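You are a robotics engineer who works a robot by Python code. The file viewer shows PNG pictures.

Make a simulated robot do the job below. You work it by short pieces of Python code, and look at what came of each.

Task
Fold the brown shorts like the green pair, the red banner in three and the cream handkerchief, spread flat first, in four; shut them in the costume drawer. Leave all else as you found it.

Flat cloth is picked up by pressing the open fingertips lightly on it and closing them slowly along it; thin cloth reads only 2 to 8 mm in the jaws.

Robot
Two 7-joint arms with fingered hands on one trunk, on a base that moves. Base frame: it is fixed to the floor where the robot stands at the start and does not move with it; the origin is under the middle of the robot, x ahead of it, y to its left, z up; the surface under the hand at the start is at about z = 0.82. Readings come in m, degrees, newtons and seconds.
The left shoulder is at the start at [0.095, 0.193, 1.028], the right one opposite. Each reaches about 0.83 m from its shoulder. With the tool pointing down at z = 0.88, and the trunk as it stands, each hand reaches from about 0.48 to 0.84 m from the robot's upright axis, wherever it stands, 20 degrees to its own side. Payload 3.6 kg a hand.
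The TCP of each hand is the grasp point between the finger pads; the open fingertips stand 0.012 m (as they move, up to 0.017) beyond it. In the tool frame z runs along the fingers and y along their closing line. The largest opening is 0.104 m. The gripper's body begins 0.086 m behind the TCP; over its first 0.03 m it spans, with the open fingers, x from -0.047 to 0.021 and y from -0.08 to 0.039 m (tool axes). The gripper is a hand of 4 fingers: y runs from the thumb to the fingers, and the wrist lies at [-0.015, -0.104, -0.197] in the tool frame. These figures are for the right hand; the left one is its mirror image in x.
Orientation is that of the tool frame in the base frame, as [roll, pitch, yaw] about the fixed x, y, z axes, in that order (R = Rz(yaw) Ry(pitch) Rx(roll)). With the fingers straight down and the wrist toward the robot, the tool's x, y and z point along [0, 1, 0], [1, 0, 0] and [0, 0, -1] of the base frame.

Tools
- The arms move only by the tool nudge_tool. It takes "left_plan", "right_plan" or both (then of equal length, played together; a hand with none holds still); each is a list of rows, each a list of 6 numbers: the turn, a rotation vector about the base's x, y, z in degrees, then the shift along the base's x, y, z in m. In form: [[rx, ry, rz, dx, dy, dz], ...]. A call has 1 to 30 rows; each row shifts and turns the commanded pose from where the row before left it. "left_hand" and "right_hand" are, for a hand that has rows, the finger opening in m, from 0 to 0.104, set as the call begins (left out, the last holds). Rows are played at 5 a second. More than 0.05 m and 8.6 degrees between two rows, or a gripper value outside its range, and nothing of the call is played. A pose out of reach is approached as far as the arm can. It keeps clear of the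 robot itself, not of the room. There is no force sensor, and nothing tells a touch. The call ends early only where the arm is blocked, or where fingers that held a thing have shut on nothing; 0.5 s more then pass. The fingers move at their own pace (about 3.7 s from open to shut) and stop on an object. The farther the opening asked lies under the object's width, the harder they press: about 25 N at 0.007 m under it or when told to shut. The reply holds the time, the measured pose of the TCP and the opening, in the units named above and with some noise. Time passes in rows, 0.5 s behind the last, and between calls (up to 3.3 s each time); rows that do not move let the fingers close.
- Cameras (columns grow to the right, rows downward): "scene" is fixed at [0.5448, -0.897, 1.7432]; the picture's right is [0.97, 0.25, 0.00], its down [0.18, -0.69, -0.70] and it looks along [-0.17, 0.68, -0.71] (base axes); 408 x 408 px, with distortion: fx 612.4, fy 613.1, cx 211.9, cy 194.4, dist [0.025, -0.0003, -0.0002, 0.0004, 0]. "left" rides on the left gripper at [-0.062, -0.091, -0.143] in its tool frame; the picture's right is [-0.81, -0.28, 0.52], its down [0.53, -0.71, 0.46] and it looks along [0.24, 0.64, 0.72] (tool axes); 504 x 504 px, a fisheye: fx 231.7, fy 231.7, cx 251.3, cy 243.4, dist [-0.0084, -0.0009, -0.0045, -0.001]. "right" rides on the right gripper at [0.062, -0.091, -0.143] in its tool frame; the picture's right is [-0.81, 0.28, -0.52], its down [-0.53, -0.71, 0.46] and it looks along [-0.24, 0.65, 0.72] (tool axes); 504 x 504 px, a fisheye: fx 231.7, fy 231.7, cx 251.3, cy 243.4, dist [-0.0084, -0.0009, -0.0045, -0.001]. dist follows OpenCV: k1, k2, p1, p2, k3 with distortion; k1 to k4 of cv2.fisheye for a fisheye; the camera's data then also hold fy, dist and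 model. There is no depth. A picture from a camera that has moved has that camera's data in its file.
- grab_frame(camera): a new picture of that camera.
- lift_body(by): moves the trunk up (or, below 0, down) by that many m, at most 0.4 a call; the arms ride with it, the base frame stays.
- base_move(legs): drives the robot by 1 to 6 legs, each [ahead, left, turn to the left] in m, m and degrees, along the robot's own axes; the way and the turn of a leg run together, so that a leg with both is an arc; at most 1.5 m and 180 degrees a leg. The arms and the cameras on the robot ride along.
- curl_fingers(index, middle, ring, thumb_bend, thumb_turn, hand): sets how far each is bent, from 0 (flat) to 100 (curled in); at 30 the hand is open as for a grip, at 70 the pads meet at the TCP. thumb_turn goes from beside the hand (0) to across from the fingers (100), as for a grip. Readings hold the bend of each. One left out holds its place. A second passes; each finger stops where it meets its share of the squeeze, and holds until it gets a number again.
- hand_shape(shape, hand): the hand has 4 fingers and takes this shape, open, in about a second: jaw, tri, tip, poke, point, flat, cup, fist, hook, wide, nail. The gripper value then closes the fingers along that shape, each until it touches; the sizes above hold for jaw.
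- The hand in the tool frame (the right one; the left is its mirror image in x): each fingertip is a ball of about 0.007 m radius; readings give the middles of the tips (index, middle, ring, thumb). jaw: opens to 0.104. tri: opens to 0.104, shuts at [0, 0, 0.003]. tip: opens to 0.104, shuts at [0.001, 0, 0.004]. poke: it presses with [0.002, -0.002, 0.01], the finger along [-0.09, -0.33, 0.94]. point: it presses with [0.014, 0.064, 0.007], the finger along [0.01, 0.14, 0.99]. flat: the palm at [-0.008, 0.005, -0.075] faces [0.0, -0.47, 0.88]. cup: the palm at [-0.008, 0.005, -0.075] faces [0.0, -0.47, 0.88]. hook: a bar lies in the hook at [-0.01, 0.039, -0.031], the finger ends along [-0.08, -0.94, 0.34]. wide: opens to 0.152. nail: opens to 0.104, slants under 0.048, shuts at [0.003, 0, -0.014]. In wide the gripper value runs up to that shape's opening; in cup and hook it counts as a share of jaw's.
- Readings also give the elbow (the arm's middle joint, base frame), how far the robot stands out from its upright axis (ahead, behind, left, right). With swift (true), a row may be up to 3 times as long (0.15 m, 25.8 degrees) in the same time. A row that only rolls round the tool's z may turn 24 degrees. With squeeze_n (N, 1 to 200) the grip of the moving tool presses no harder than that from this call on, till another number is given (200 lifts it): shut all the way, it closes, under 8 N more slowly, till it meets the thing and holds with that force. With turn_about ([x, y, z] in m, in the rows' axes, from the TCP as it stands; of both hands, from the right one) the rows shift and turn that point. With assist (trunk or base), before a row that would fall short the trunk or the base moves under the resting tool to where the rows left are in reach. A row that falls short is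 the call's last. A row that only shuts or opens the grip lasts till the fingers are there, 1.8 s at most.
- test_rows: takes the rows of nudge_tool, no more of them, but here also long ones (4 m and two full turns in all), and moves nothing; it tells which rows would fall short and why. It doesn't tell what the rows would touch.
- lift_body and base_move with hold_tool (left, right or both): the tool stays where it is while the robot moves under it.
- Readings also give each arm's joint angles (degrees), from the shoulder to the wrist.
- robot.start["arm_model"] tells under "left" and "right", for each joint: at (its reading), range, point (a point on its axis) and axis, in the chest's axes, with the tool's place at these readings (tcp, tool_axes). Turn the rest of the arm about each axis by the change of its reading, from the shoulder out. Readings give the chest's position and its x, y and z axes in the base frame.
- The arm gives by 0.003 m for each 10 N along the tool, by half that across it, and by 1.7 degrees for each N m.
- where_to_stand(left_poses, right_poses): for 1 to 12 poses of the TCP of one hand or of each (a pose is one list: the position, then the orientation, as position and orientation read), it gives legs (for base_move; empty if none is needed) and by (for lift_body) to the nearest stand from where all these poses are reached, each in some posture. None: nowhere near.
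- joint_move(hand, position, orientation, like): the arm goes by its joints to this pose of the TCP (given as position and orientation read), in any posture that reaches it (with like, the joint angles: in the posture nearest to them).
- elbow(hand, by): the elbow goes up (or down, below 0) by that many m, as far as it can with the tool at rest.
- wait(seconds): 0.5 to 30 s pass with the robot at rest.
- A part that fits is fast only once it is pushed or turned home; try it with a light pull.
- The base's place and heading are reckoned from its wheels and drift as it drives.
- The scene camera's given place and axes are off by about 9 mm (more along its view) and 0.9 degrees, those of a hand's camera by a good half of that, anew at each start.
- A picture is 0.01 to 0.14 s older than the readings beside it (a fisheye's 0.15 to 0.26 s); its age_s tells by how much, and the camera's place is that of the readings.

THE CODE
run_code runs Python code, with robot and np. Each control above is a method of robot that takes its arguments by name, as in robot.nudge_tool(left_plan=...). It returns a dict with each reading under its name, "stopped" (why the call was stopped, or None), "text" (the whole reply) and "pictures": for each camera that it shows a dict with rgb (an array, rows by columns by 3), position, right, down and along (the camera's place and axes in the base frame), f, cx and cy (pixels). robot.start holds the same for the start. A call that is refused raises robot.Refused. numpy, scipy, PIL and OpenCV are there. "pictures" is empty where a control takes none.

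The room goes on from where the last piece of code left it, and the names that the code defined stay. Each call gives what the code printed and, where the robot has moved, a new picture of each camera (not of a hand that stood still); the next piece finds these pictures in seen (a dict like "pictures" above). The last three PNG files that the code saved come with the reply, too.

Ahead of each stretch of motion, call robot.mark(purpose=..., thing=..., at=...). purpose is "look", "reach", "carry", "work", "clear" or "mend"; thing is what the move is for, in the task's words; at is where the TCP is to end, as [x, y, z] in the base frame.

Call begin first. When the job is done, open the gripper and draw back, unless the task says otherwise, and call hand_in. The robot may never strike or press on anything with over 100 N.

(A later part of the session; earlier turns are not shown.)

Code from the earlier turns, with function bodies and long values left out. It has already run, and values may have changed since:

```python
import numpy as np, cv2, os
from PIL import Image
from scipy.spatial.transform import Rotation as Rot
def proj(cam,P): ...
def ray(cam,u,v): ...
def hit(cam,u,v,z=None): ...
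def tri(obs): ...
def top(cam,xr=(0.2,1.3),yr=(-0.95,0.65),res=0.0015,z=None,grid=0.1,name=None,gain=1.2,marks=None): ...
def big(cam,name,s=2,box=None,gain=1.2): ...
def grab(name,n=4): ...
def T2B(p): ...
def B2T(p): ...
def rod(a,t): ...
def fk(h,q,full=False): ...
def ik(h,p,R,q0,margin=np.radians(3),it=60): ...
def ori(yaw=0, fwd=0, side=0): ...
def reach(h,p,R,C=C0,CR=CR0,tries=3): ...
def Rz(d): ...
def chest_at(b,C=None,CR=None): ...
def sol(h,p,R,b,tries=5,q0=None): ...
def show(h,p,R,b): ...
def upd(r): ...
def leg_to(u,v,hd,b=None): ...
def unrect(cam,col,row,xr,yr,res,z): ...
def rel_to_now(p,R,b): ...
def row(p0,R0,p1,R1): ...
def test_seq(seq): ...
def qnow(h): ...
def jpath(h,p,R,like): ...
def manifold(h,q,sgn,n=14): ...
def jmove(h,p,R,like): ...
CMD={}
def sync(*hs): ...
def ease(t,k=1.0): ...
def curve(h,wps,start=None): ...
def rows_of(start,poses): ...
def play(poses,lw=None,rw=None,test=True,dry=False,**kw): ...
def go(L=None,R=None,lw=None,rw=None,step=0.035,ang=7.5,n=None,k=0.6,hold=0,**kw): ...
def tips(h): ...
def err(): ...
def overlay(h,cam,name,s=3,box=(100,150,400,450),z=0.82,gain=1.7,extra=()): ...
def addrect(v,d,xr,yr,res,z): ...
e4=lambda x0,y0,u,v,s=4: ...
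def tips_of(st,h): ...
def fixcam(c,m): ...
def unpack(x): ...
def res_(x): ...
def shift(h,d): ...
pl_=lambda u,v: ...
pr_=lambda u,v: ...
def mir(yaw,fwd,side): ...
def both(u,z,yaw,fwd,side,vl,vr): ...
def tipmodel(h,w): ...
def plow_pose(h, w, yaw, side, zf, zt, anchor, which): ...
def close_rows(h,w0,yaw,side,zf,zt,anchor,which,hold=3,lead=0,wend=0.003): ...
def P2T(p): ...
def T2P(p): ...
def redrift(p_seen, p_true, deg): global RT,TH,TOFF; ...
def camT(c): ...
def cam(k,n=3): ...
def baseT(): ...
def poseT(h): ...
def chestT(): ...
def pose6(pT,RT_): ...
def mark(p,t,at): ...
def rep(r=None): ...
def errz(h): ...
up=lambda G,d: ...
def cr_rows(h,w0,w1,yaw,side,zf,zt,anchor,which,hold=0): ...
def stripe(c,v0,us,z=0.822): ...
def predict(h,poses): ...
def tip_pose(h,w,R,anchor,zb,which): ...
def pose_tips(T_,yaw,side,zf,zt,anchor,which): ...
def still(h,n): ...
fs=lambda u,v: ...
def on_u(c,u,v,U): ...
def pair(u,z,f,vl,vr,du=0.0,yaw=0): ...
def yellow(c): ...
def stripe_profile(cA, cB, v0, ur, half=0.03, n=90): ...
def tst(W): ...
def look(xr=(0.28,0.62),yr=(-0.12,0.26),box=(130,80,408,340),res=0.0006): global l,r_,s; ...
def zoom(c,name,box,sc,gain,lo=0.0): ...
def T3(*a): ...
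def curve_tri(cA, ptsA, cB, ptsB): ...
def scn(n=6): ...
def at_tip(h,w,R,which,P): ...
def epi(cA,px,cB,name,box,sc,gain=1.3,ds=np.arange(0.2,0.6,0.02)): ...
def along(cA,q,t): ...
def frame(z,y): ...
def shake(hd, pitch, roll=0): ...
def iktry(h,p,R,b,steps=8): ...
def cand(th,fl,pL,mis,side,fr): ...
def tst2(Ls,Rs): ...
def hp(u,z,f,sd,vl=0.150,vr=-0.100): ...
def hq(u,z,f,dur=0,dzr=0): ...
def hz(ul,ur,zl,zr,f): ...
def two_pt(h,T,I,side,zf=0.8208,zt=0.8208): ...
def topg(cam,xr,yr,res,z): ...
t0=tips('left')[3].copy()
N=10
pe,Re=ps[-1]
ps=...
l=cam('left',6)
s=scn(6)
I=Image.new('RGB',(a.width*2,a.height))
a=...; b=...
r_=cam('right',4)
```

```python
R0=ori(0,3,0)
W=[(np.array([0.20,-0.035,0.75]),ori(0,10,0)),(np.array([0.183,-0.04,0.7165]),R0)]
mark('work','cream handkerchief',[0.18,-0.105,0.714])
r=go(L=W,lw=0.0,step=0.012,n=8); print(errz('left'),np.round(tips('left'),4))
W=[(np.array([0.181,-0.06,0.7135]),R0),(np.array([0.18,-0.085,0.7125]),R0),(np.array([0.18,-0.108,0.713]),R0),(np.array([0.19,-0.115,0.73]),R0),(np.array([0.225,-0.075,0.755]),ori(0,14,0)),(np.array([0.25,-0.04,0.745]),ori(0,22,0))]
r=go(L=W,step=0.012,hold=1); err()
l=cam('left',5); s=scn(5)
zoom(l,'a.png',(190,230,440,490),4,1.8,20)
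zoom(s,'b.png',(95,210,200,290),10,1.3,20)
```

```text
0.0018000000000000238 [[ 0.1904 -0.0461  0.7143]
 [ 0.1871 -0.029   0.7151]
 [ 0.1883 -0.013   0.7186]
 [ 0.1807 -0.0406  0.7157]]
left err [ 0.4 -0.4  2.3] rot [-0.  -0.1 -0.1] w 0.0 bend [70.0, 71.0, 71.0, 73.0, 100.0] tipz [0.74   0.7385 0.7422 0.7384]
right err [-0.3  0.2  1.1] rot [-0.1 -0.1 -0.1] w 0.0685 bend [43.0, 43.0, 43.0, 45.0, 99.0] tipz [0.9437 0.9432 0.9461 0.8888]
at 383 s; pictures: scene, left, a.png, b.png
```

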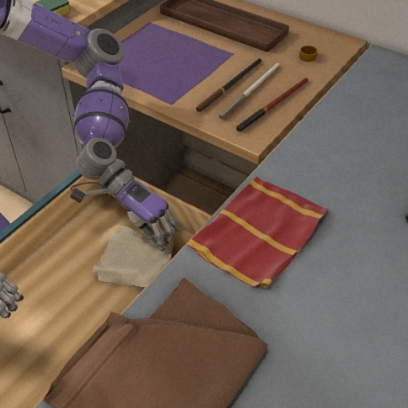

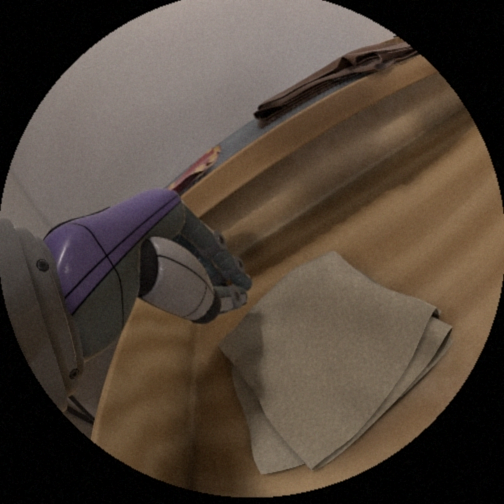

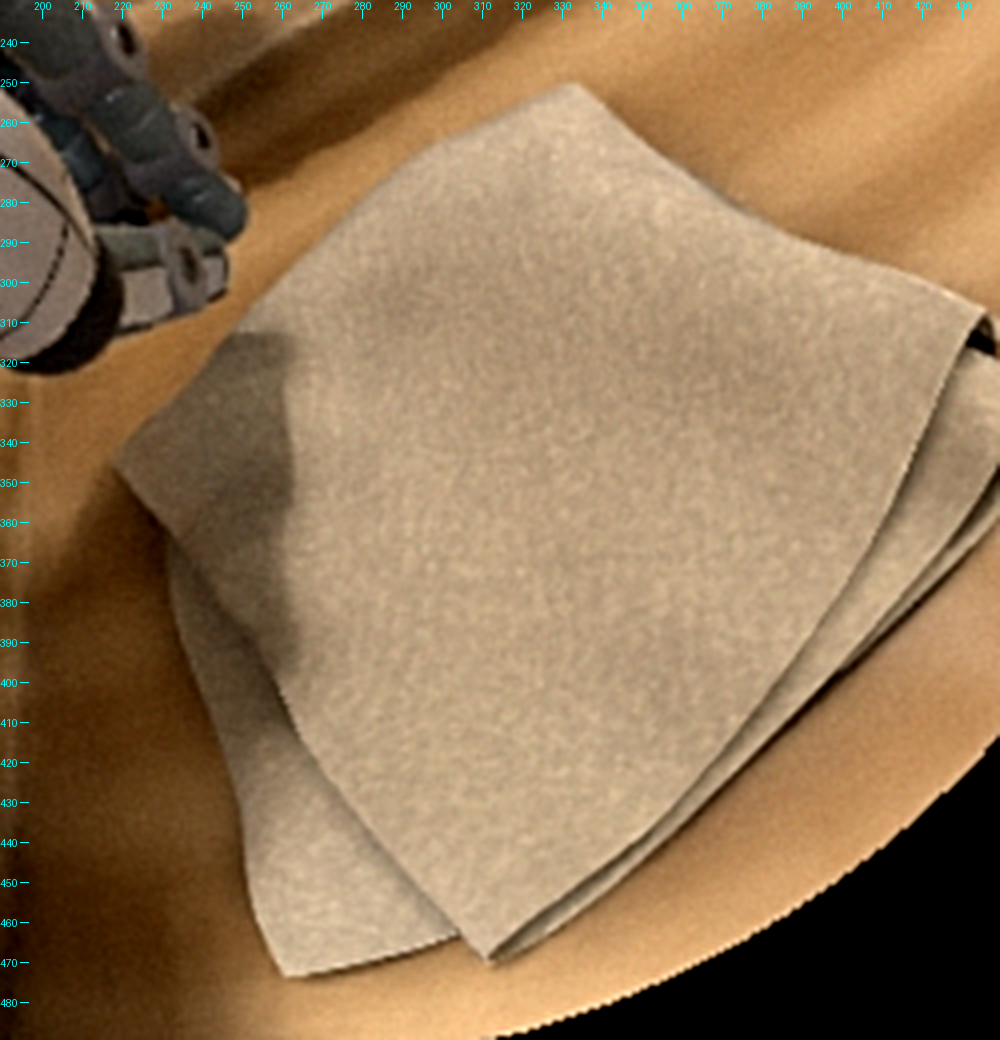

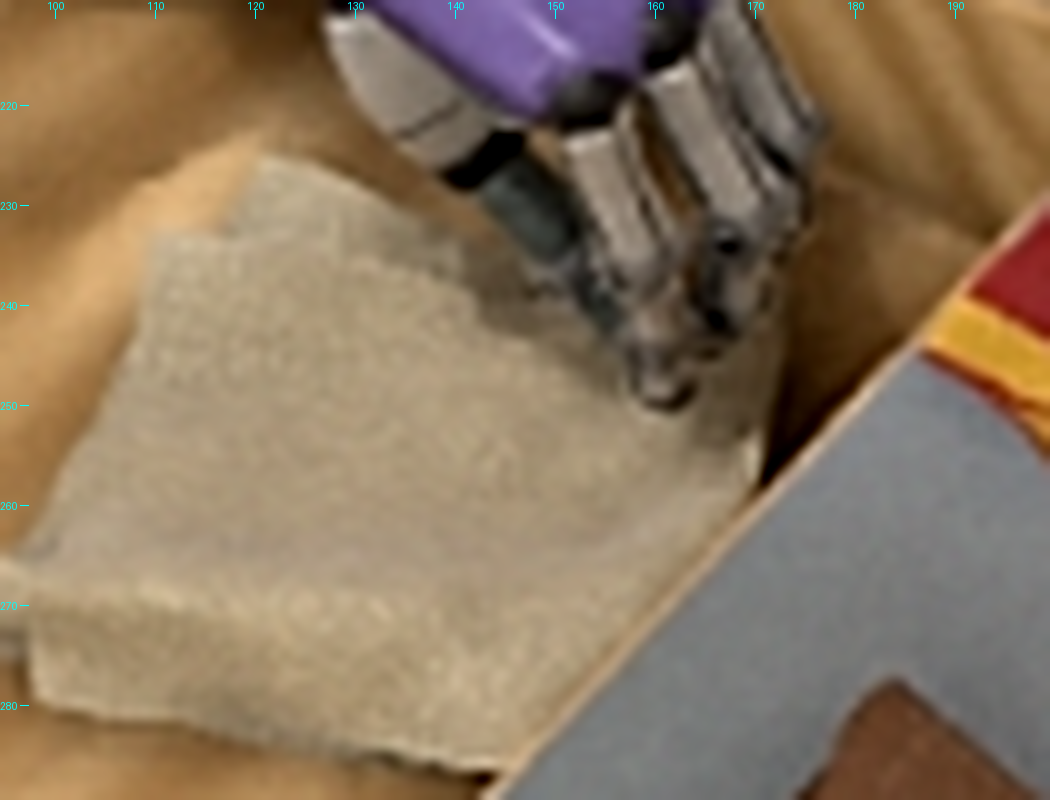

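```python
def t2d(xr=(0.08,0.36),yr=(-0.20,0.08),z=0.703):
    a=top(l,xr,yr,0.0004,z=z,gain=1.6,grid=0.05); b=top(s,xr,yr,0.0004,z=z,gain=1.2,grid=0.05)
    I=Image.new('RGB',(a.width*2,a.height)); I.paste(a,(0,0)); I.paste(b,(a.width,0)); I.save('t2.png')
l=cam('left',8); s=scn(8)
t2d()
zoom(l,'a.png',(380,270,480,400),8,2.0,20)
zoom(s,'b.png',(80,210,185,295),10,1.4,30)
r_=cam('right',4); zoom(r_,'r.png',(0,200,80,320),9,1.8,20)
```

```text
at 383 s; pictures: a.png, b.png, r.png
```

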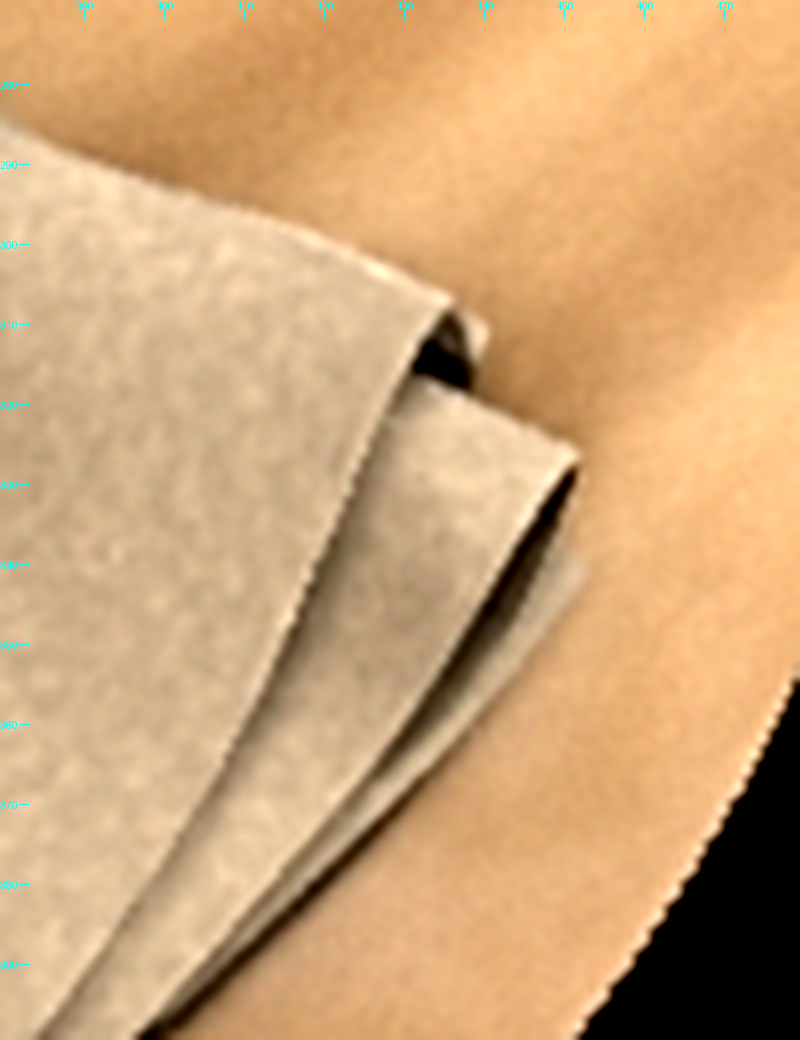

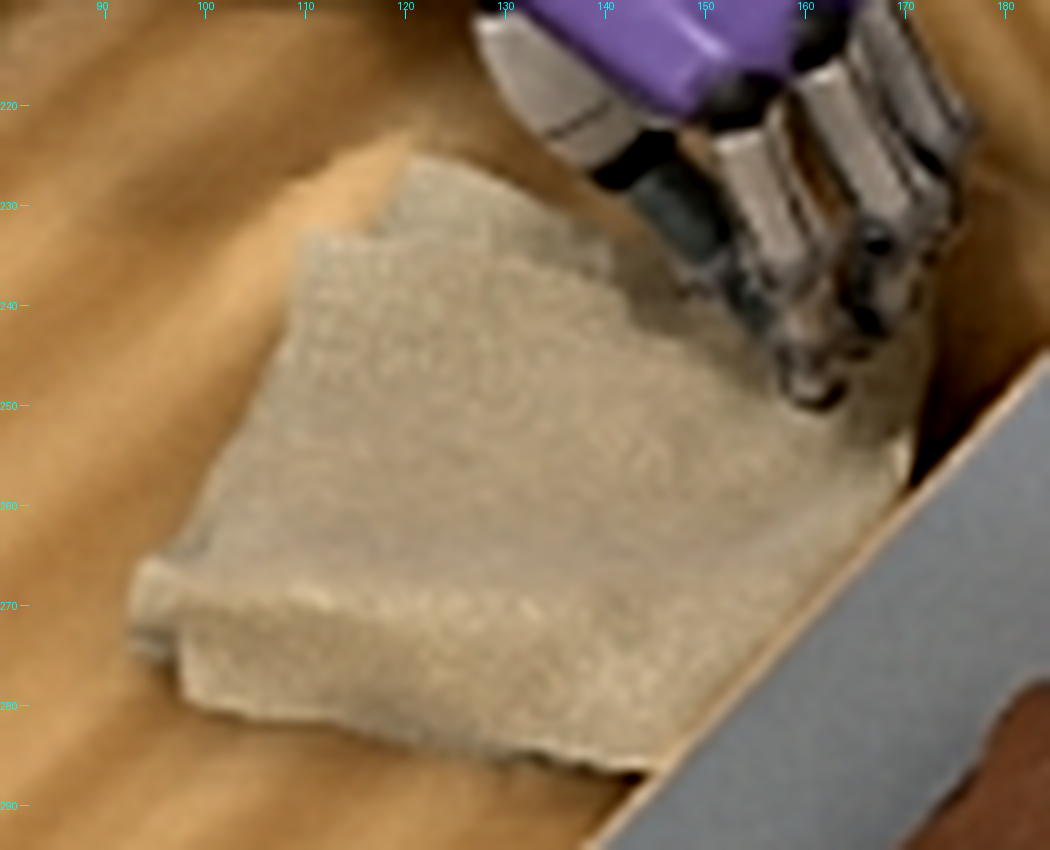

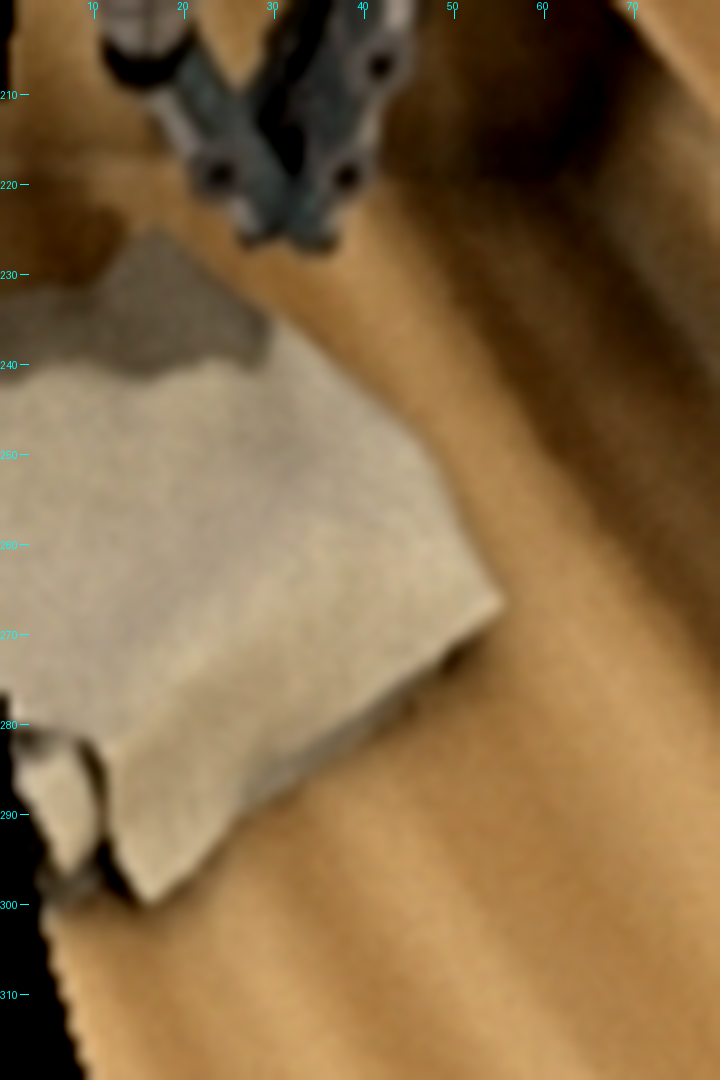

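View t2.png

```text
The path t2.png is not an absolute path, it should start with `/`. Maybe you meant /t2.png?
```

```python
t2d()
for nm,a,b in [('top NR',(440,311),(98,279)),('2nd ridge',(452,326),(94,266)),('top ridge',(436,307),(98,268)),('bottom NR',(453,340),(93,275)),('NL top',(312,470),(110,233)),('NL bot',(261,473),(121,225))]:
    P,e=T3((l,*a),(s,*b)); print(nm,np.round(P,3),np.round(e,4))
print(T3((l,333,250),(r_,56,266)),T3((l,217,346),(r_,17,225)),T3((l,440,311),(r_,16,300)))
```

```text
top NR [ 0.177 -0.156  0.703] [0.003 0.003]
2nd ridge [ 0.158 -0.147  0.724] [0.0056 0.0056]
top ridge [ 0.171 -0.147  0.726] [0.0041 0.0041]
bottom NR [ 0.157 -0.152  0.699] [0.0041 0.0041]
NL top [ 0.12 -0.05  0.71] [0.0043 0.0043]
NL bot [ 0.123 -0.015  0.705] [0.0041 0.0041]
(array([ 0.2821, -0.1213,  0.7069]), array([0.0007, 0.0007])) (array([0.2463, 0.0157, 0.7036]), array([0.0016, 0.0016])) (array([ 0.1773, -0.1613,  0.694 ]), array([0.0017, 0.0017]))
at 383 s; pictures: t2.png
```

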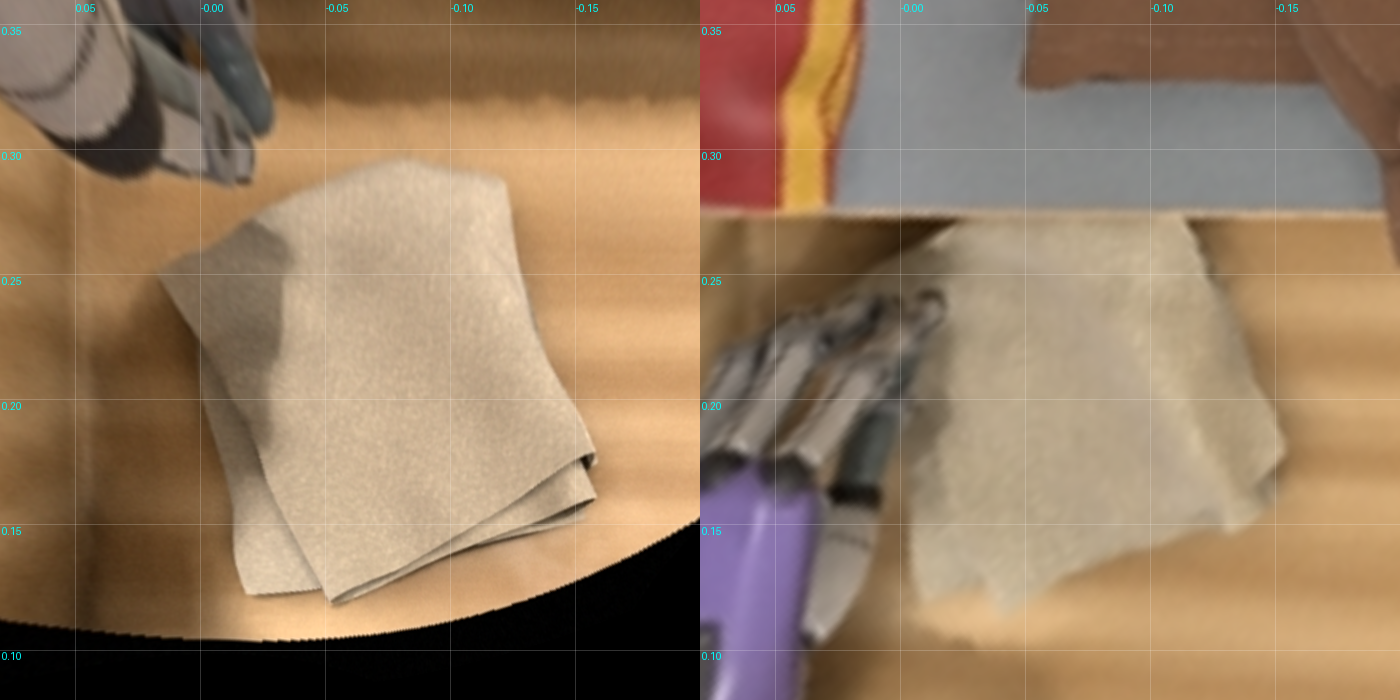

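```python
pa,Ra,f=plow_pose('left',0.05,-76,0,0.706,0.698,(0.130,-0.022),3); print(pa,f,np.round(pa+tipmodel('left',0.05)@Ra.T,3))
W=[(np.array([0.19,-0.045,0.765]),ori(-38,12,0)),(pa+np.array([0,0,0.022]),Ra)]
print(predict('left',W))
mark('mend','cream handkerchief',pa)
r=go(L=W,lw=0.05,step=0.02,hold=1); err()
l=cam('left',6); s=scn(6)
overlay('left',l,'a.png',s=5,box=(180,200,380,400),z=0.699,gain=1.6)
t2d()
```

```text
[ 0.13779666 -0.05327071  0.71270421] 8.25 [[ 0.14  -0.087  0.713]
 [ 0.156 -0.082  0.713]
 [ 0.172 -0.078  0.717]
 [ 0.13  -0.022  0.705]]
(np.float64(0.865), np.float64(0.999), array([ 125.,   40., -144.,   93.,   10.,   19.,   61.]))
left err [ 0.8 -0.1  2.1] rot [-0. -0.  0.] w 0.0502 bend [51.0, 51.0, 51.0, 50.0, 100.0] tipz [0.7303 0.73   0.7346 0.7223]
right err [-0.2  0.   0.9] rot [-0.1 -0.1  0. ] w 0.0685 bend [43.0, 43.0, 43.0, 45.0, 99.0] tipz [0.9435 0.943  0.9459 0.8886]
at 387 s; pictures: scene, left, a.png, t2.png
```

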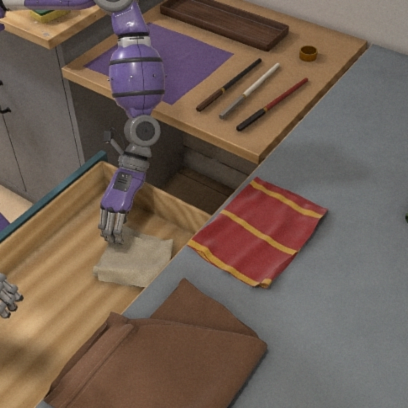

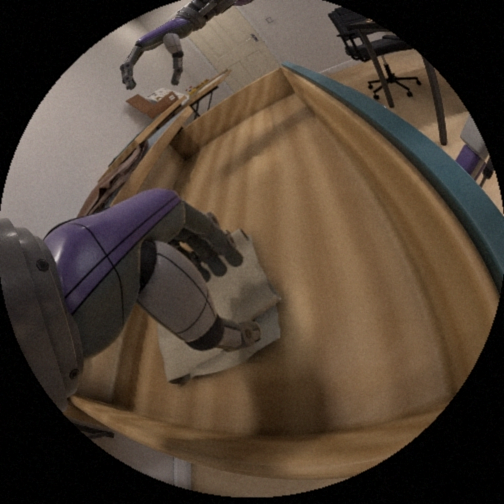

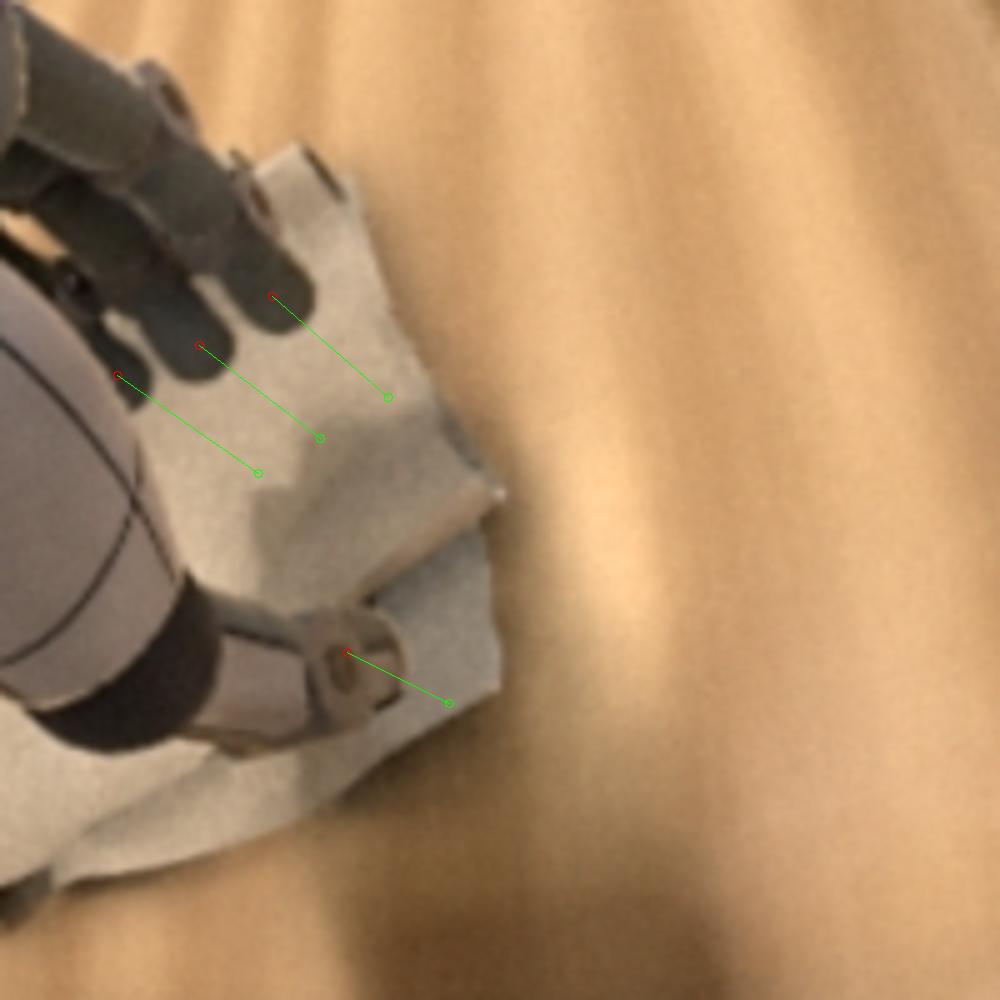

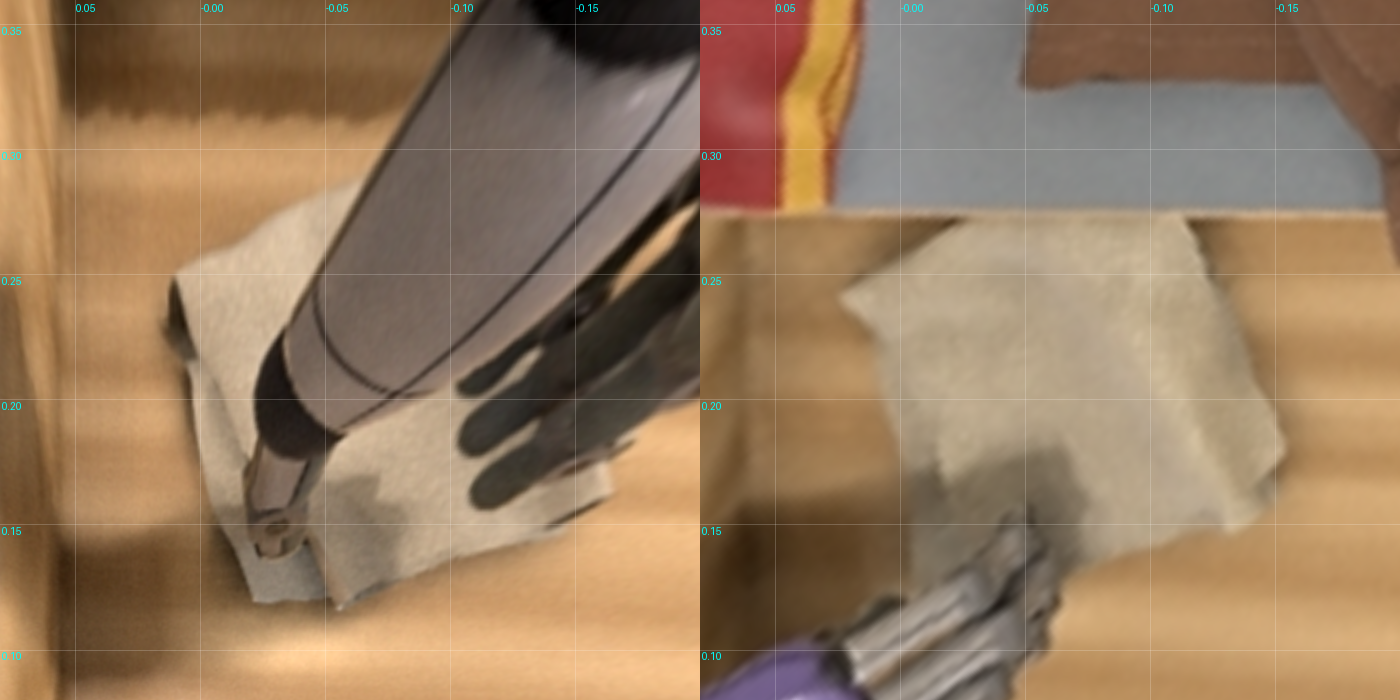

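```python
Tt=np.array([0.128,-0.027]); I0=np.array([0.143,-0.091]); I1=np.array([0.140,-0.060])
(p,R),w0,yaw,f=two_pt('left',Tt,I0,8,zf=0.7045,zt=0.697); print(w0,yaw,f)
b=errz('left')
mark('mend','cream handkerchief',p)
r=go(L=[(p,R)],step=0.008,hold=1); print(b,errz('left'),np.round(tips('left')[:,2]-0.007,4))
dz=0
for i in range(4):
    if errz('left')-b>0.0008: break
    dz-=0.0015
    r=play({'left':shift('left',[0,0,-0.0015])}); print(errz('left'),np.round(tips('left')[:,2]-0.007,4))
l=cam('left',6); s=scn(6)
overlay('left',l,'a.png',s=5,box=(180,200,380,400),z=0.699,gain=1.6)
```

```text
0.04995991139621256 -71.57234016493565 8.5
0.0020957893138321415 0.002387079682283688 [0.7072 0.7092 0.716  0.6995]
0.0016870796822836542 [0.705  0.707  0.7138 0.6972]
0.002187079682283599 [0.704  0.706  0.7128 0.6962]
0.002987079682283622 [0.7033 0.7053 0.7121 0.6955]
at 390 s; pictures: scene, left, a.png
```

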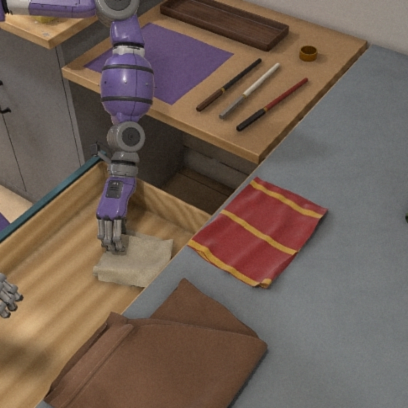

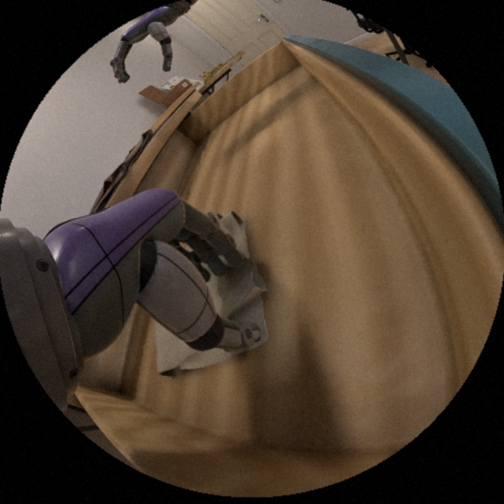

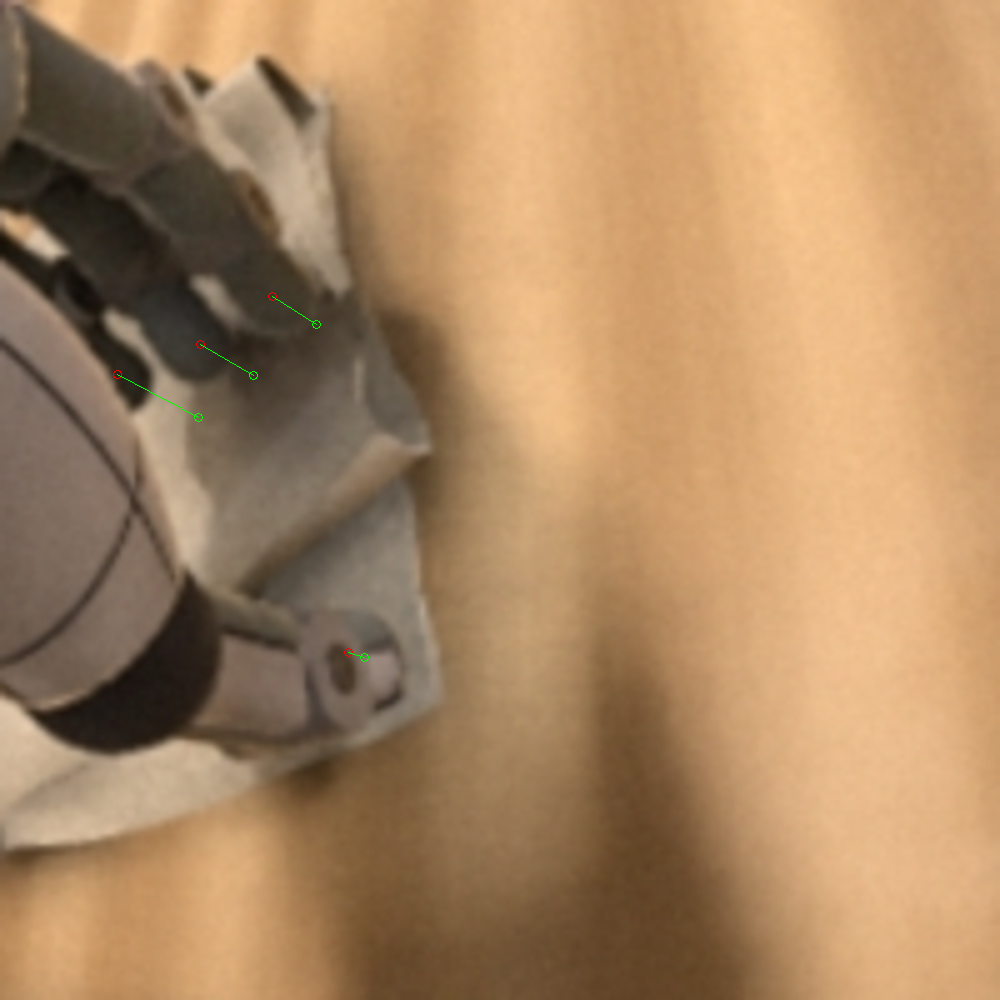

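```python
ps=[]
for i in range(6):
    f_=min(1,(i+1)/5.4)
    (p,R),w1,yaw,f=two_pt('left',Tt,I0+(I1-I0)*f_,8,zf=0.7015,zt=0.6925); ps.append((p,R))
print(w1,yaw,f)
r=play({'left':ps},lw=float(w1)); err(); print(np.round(tips('left'),4))
l=cam('left',6); s=scn(6)
overlay('left',l,'a.png',s=5,box=(180,200,380,400),z=0.699,gain=1.6)
zoom(s,'b.png',(80,210,185,295),10,1.4,30)
```

```text
0.019097687784012392 -60.17839788129978 18.5
left err [ 1.3 -0.8  2.2] rot [ 0.1  0.  -0.2] w 0.012 bend [71.0, 69.0, 70.0, 66.0, 100.0] tipz [0.7026 0.7047 0.7075 0.7009]
right err [-0.2 -0.1  0.9] rot [-0.1 -0.1  0. ] w 0.0685 bend [43.0, 43.0, 43.0, 45.0, 99.0] tipz [0.9435 0.943  0.9459 0.8886]
[[ 0.135  -0.0509  0.7096]
 [ 0.1515 -0.0439  0.7117]
 [ 0.1629 -0.0347  0.7145]
 [ 0.1319 -0.0364  0.7079]]
at 392 s; pictures: scene, left, a.png, b.png
```

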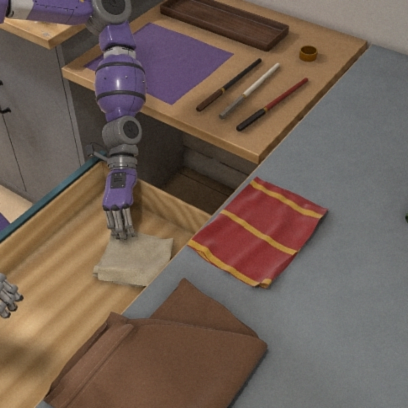

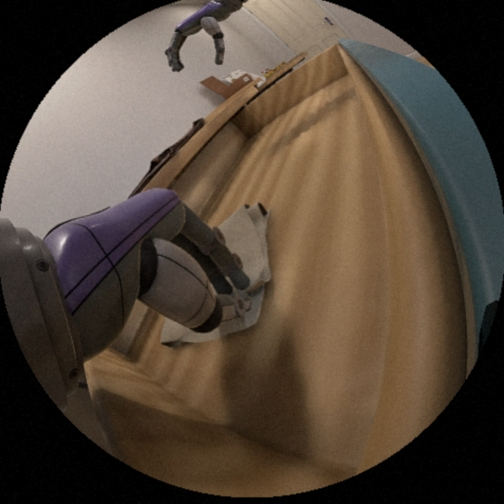

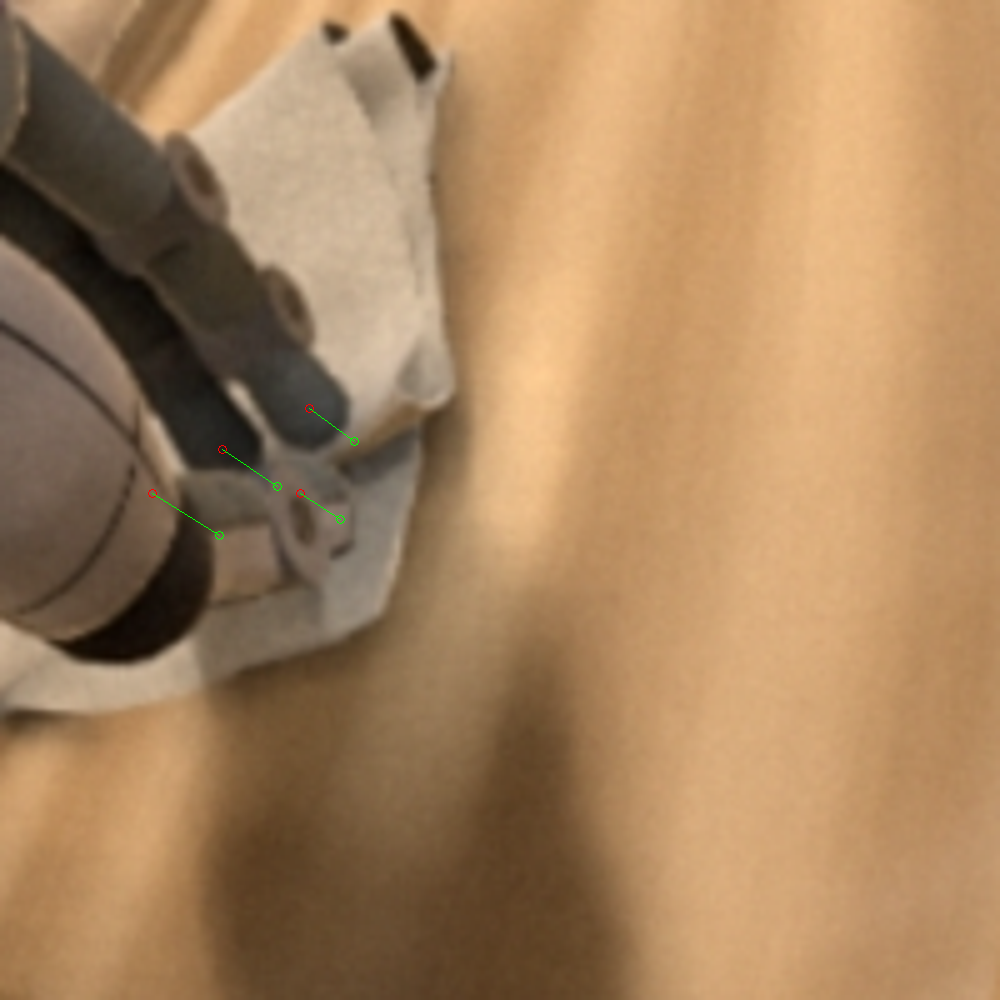

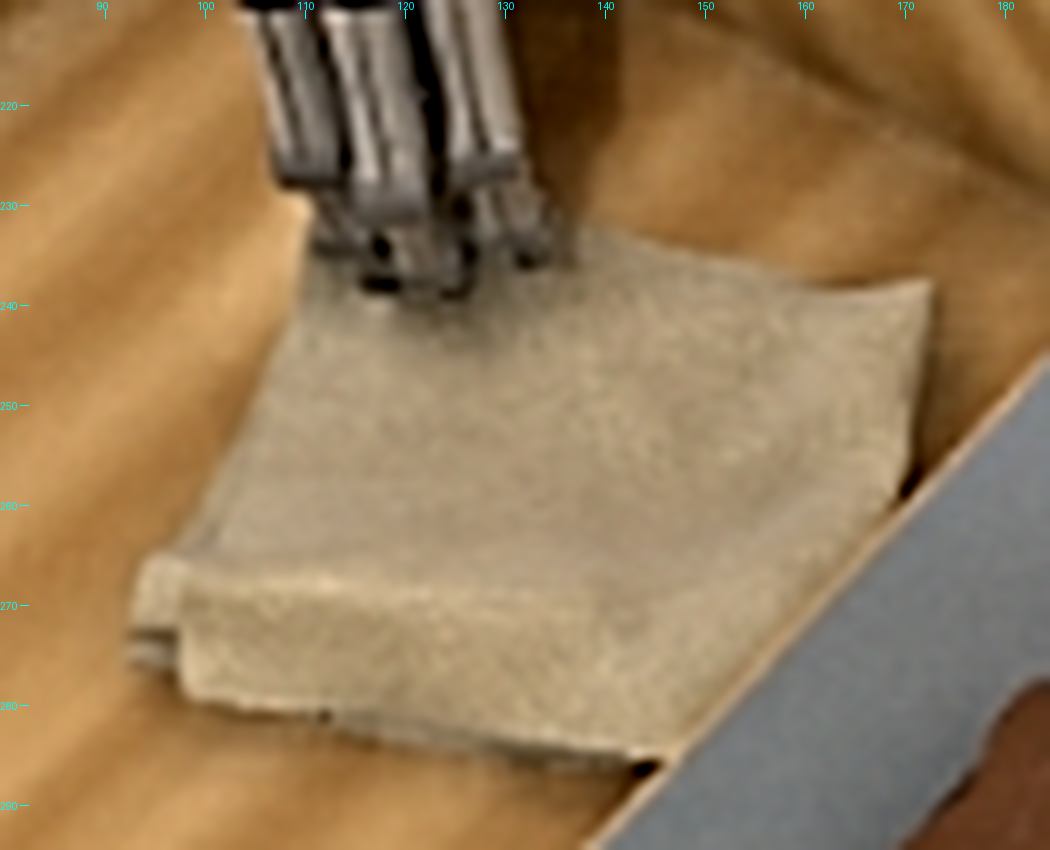

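```python
Tt=np.array([0.128,-0.027]); I0=np.array([0.142,-0.084])
(p,R),w0,yaw,f=two_pt('left',Tt,I0,5,zf=0.6962,zt=0.6928); print(w0,yaw,f)
mark('mend','cream handkerchief',p)
pc,Rc=CMD['left']
r=play({'left':[(pc+np.array([0,0,0.008]),Rc)]})
W=[((pc+p)/2+np.array([0,0,0.016]),Rot.from_matrix([Rc,R]).mean().as_matrix()),(p+np.array([0,0,0.012]),R),(p,R)]
r=go(L=W,lw=float(w0),step=0.008,n=9,hold=1); err(); print(np.round(tips('left'),4))
l=cam('left',6)
overlay('left',l,'a.png',s=5,box=(180,200,380,400),z=0.699,gain=1.6)
```

```text
0.042886642307980005 -70.33321080712851 5.0
left err [ 0.8 -0.3  2.7] rot [ 0.   0.2 -0.2] w 0.0429 bend [54.0, 53.0, 53.0, 54.0, 100.0] tipz [0.6987 0.7012 0.7051 0.6955]
right err [-0.3  0.1  1.1] rot [-0.1 -0.1  0. ] w 0.0685 bend [43.0, 43.0, 43.0, 45.0, 99.0] tipz [0.9437 0.9432 0.9461 0.8888]
[[ 0.1425 -0.0845  0.7057]
 [ 0.1584 -0.0785  0.7082]
 [ 0.1731 -0.0729  0.7121]
 [ 0.1288 -0.0275  0.7025]]
at 395 s; pictures: scene, left, a.png
```

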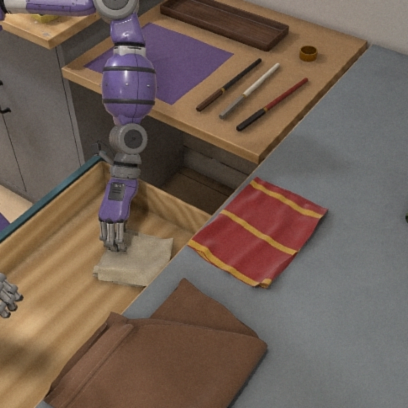

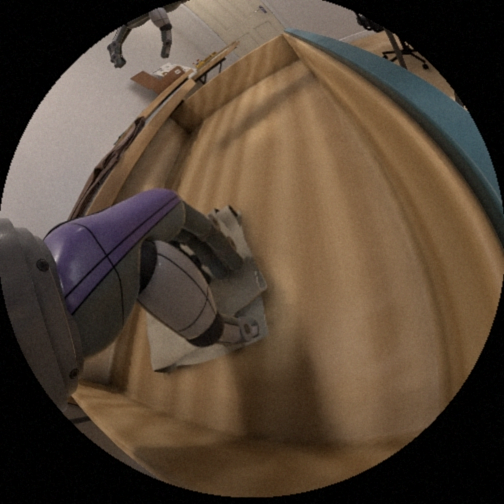

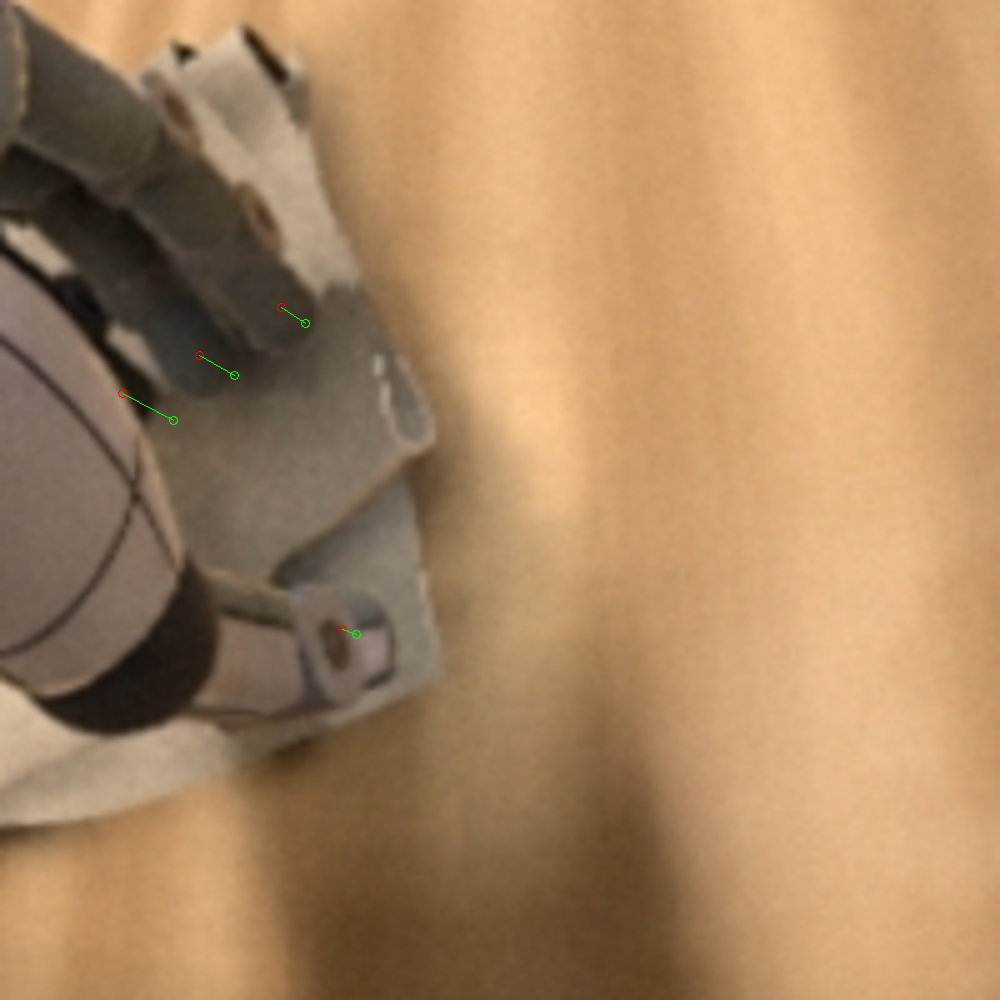

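```python
r=upd(robot.curl_fingers(index=72,middle=70,ring=70,hand='left')); print(r['stopped'])
err(); print(np.round(tips('left'),4))
l=cam('left',6); s=scn(6)
overlay('left',l,'a.png',s=5,box=(180,200,380,400),z=0.699,gain=1.6)
zoom(s,'b.png',(80,210,185,295),10,1.4,30)
```

```text
None
left err [ 0.7 -0.   2.6] rot [ 0.   0.2 -0.2] w 0.0179 bend [72.0, 69.0, 70.0, 57.0, 100.0] tipz [0.6989 0.6982 0.7034 0.6954]
right err [-0.3 -0.   0.9] rot [-0.1 -0.1  0. ] w 0.0685 bend [43.0, 43.0, 43.0, 45.0, 99.0] tipz [0.9435 0.943  0.9459 0.8886]
[[ 0.1339 -0.0596  0.7059]
 [ 0.1514 -0.0586  0.7052]
 [ 0.1676 -0.0528  0.7104]
 [ 0.1287 -0.0272  0.7024]]
at 396 s; pictures: scene, left, a.png, b.png
```

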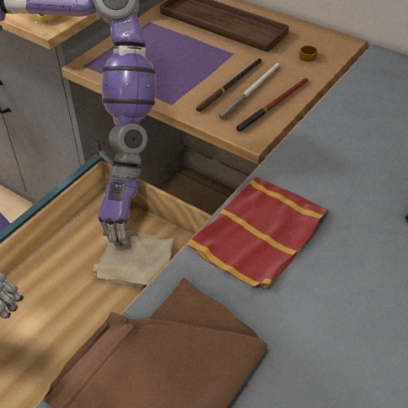

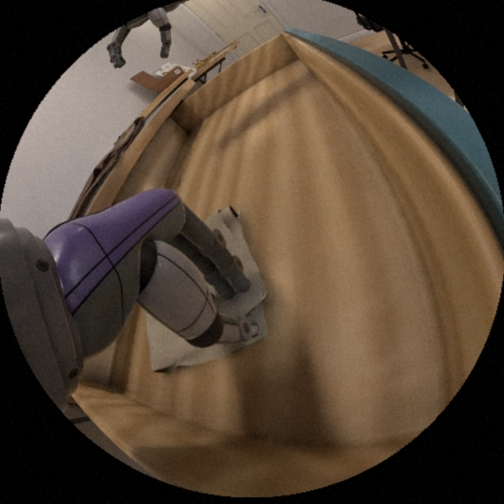

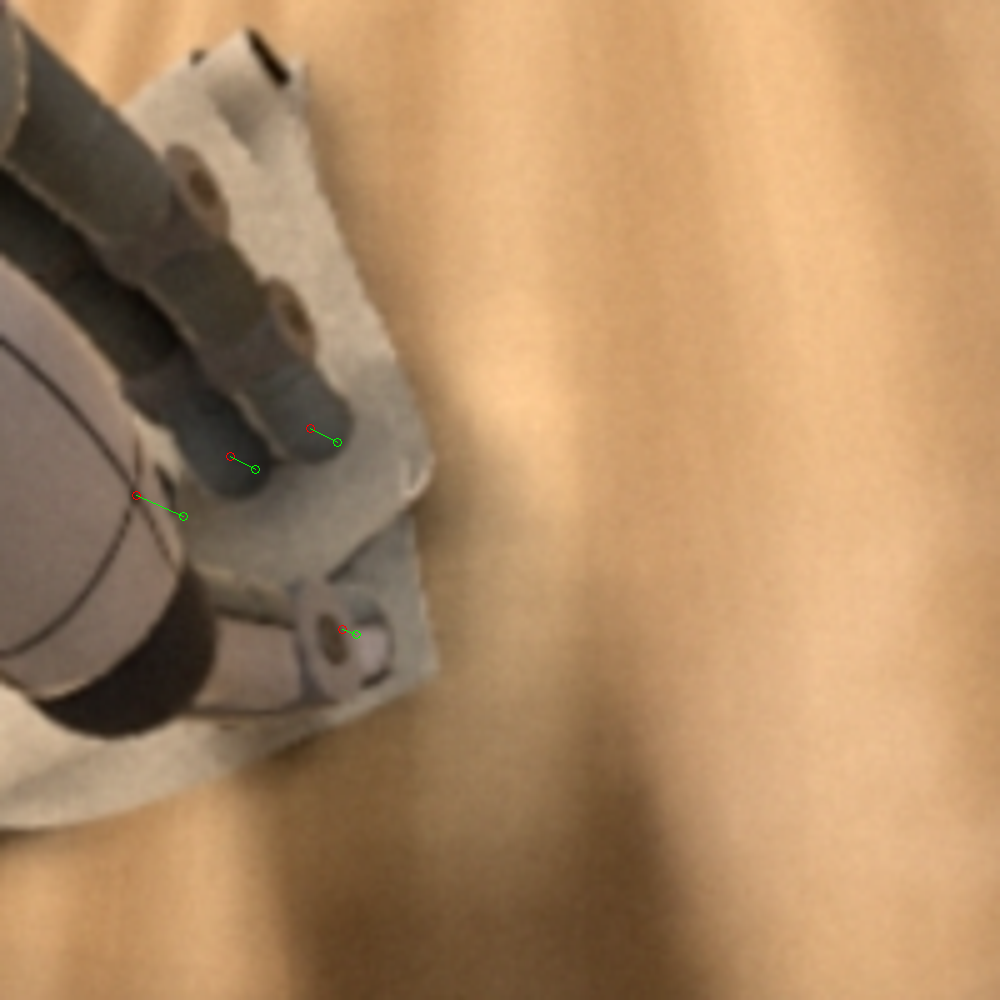

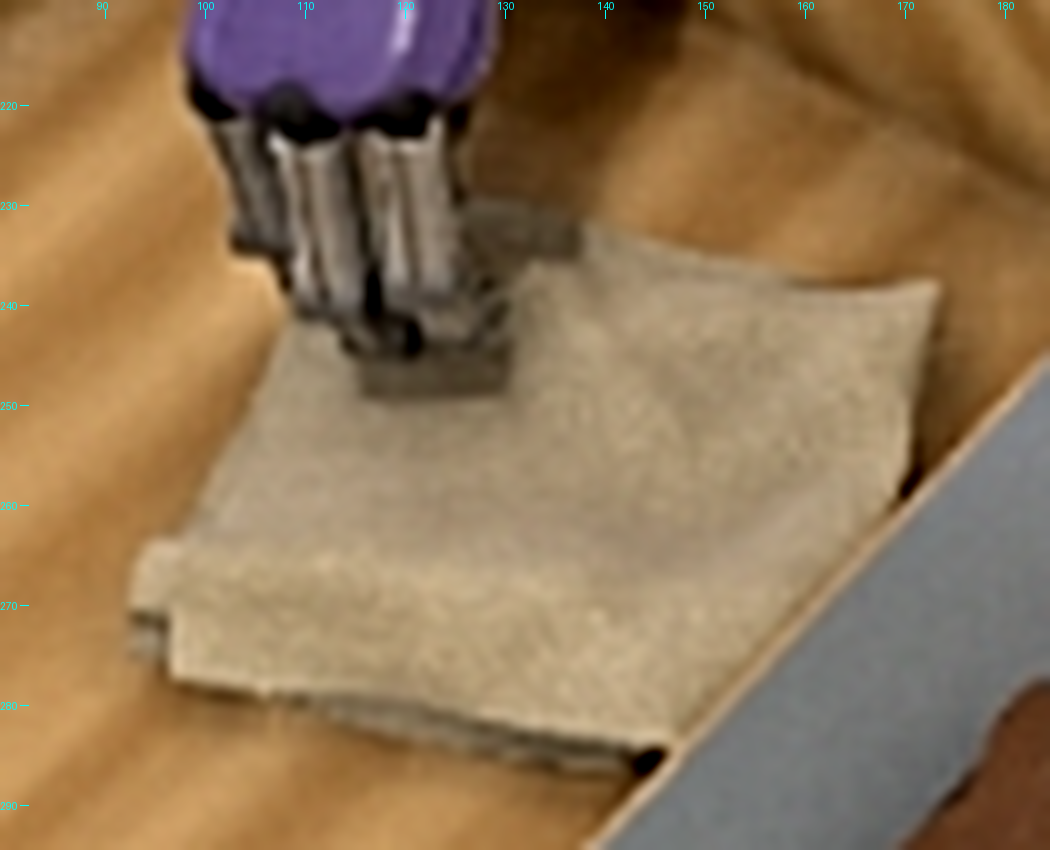

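```python
r=upd(robot.curl_fingers(index=86,middle=86,ring=84,hand='left')); print(r['stopped'])
err(); print(np.round(tips('left'),4))
l=cam('left',6); s=scn(6)
overlay('left',l,'a.png',s=5,box=(180,200,380,400),z=0.699,gain=1.6)
zoom(s,'b.png',(80,210,185,295),10,1.4,30)
```

```text
None
left err [ 0.7 -0.1  2.5] rot [ 0.   0.2 -0.2] w 0.0082 bend [79.0, 80.0, 80.0, 58.0, 100.0] tipz [0.7124 0.7153 0.7203 0.6953]
right err [-0.3 -0.   1. ] rot [-0.1 -0.1  0. ] w 0.0685 bend [43.0, 43.0, 43.0, 45.0, 99.0] tipz [0.9436 0.9431 0.946  0.8887]
[[ 0.1287 -0.0453  0.7194]
 [ 0.1419 -0.0385  0.7223]
 [ 0.1552 -0.0332  0.7273]
 [ 0.1288 -0.0273  0.7023]]
at 397 s; pictures: scene, left, a.png, b.png
```

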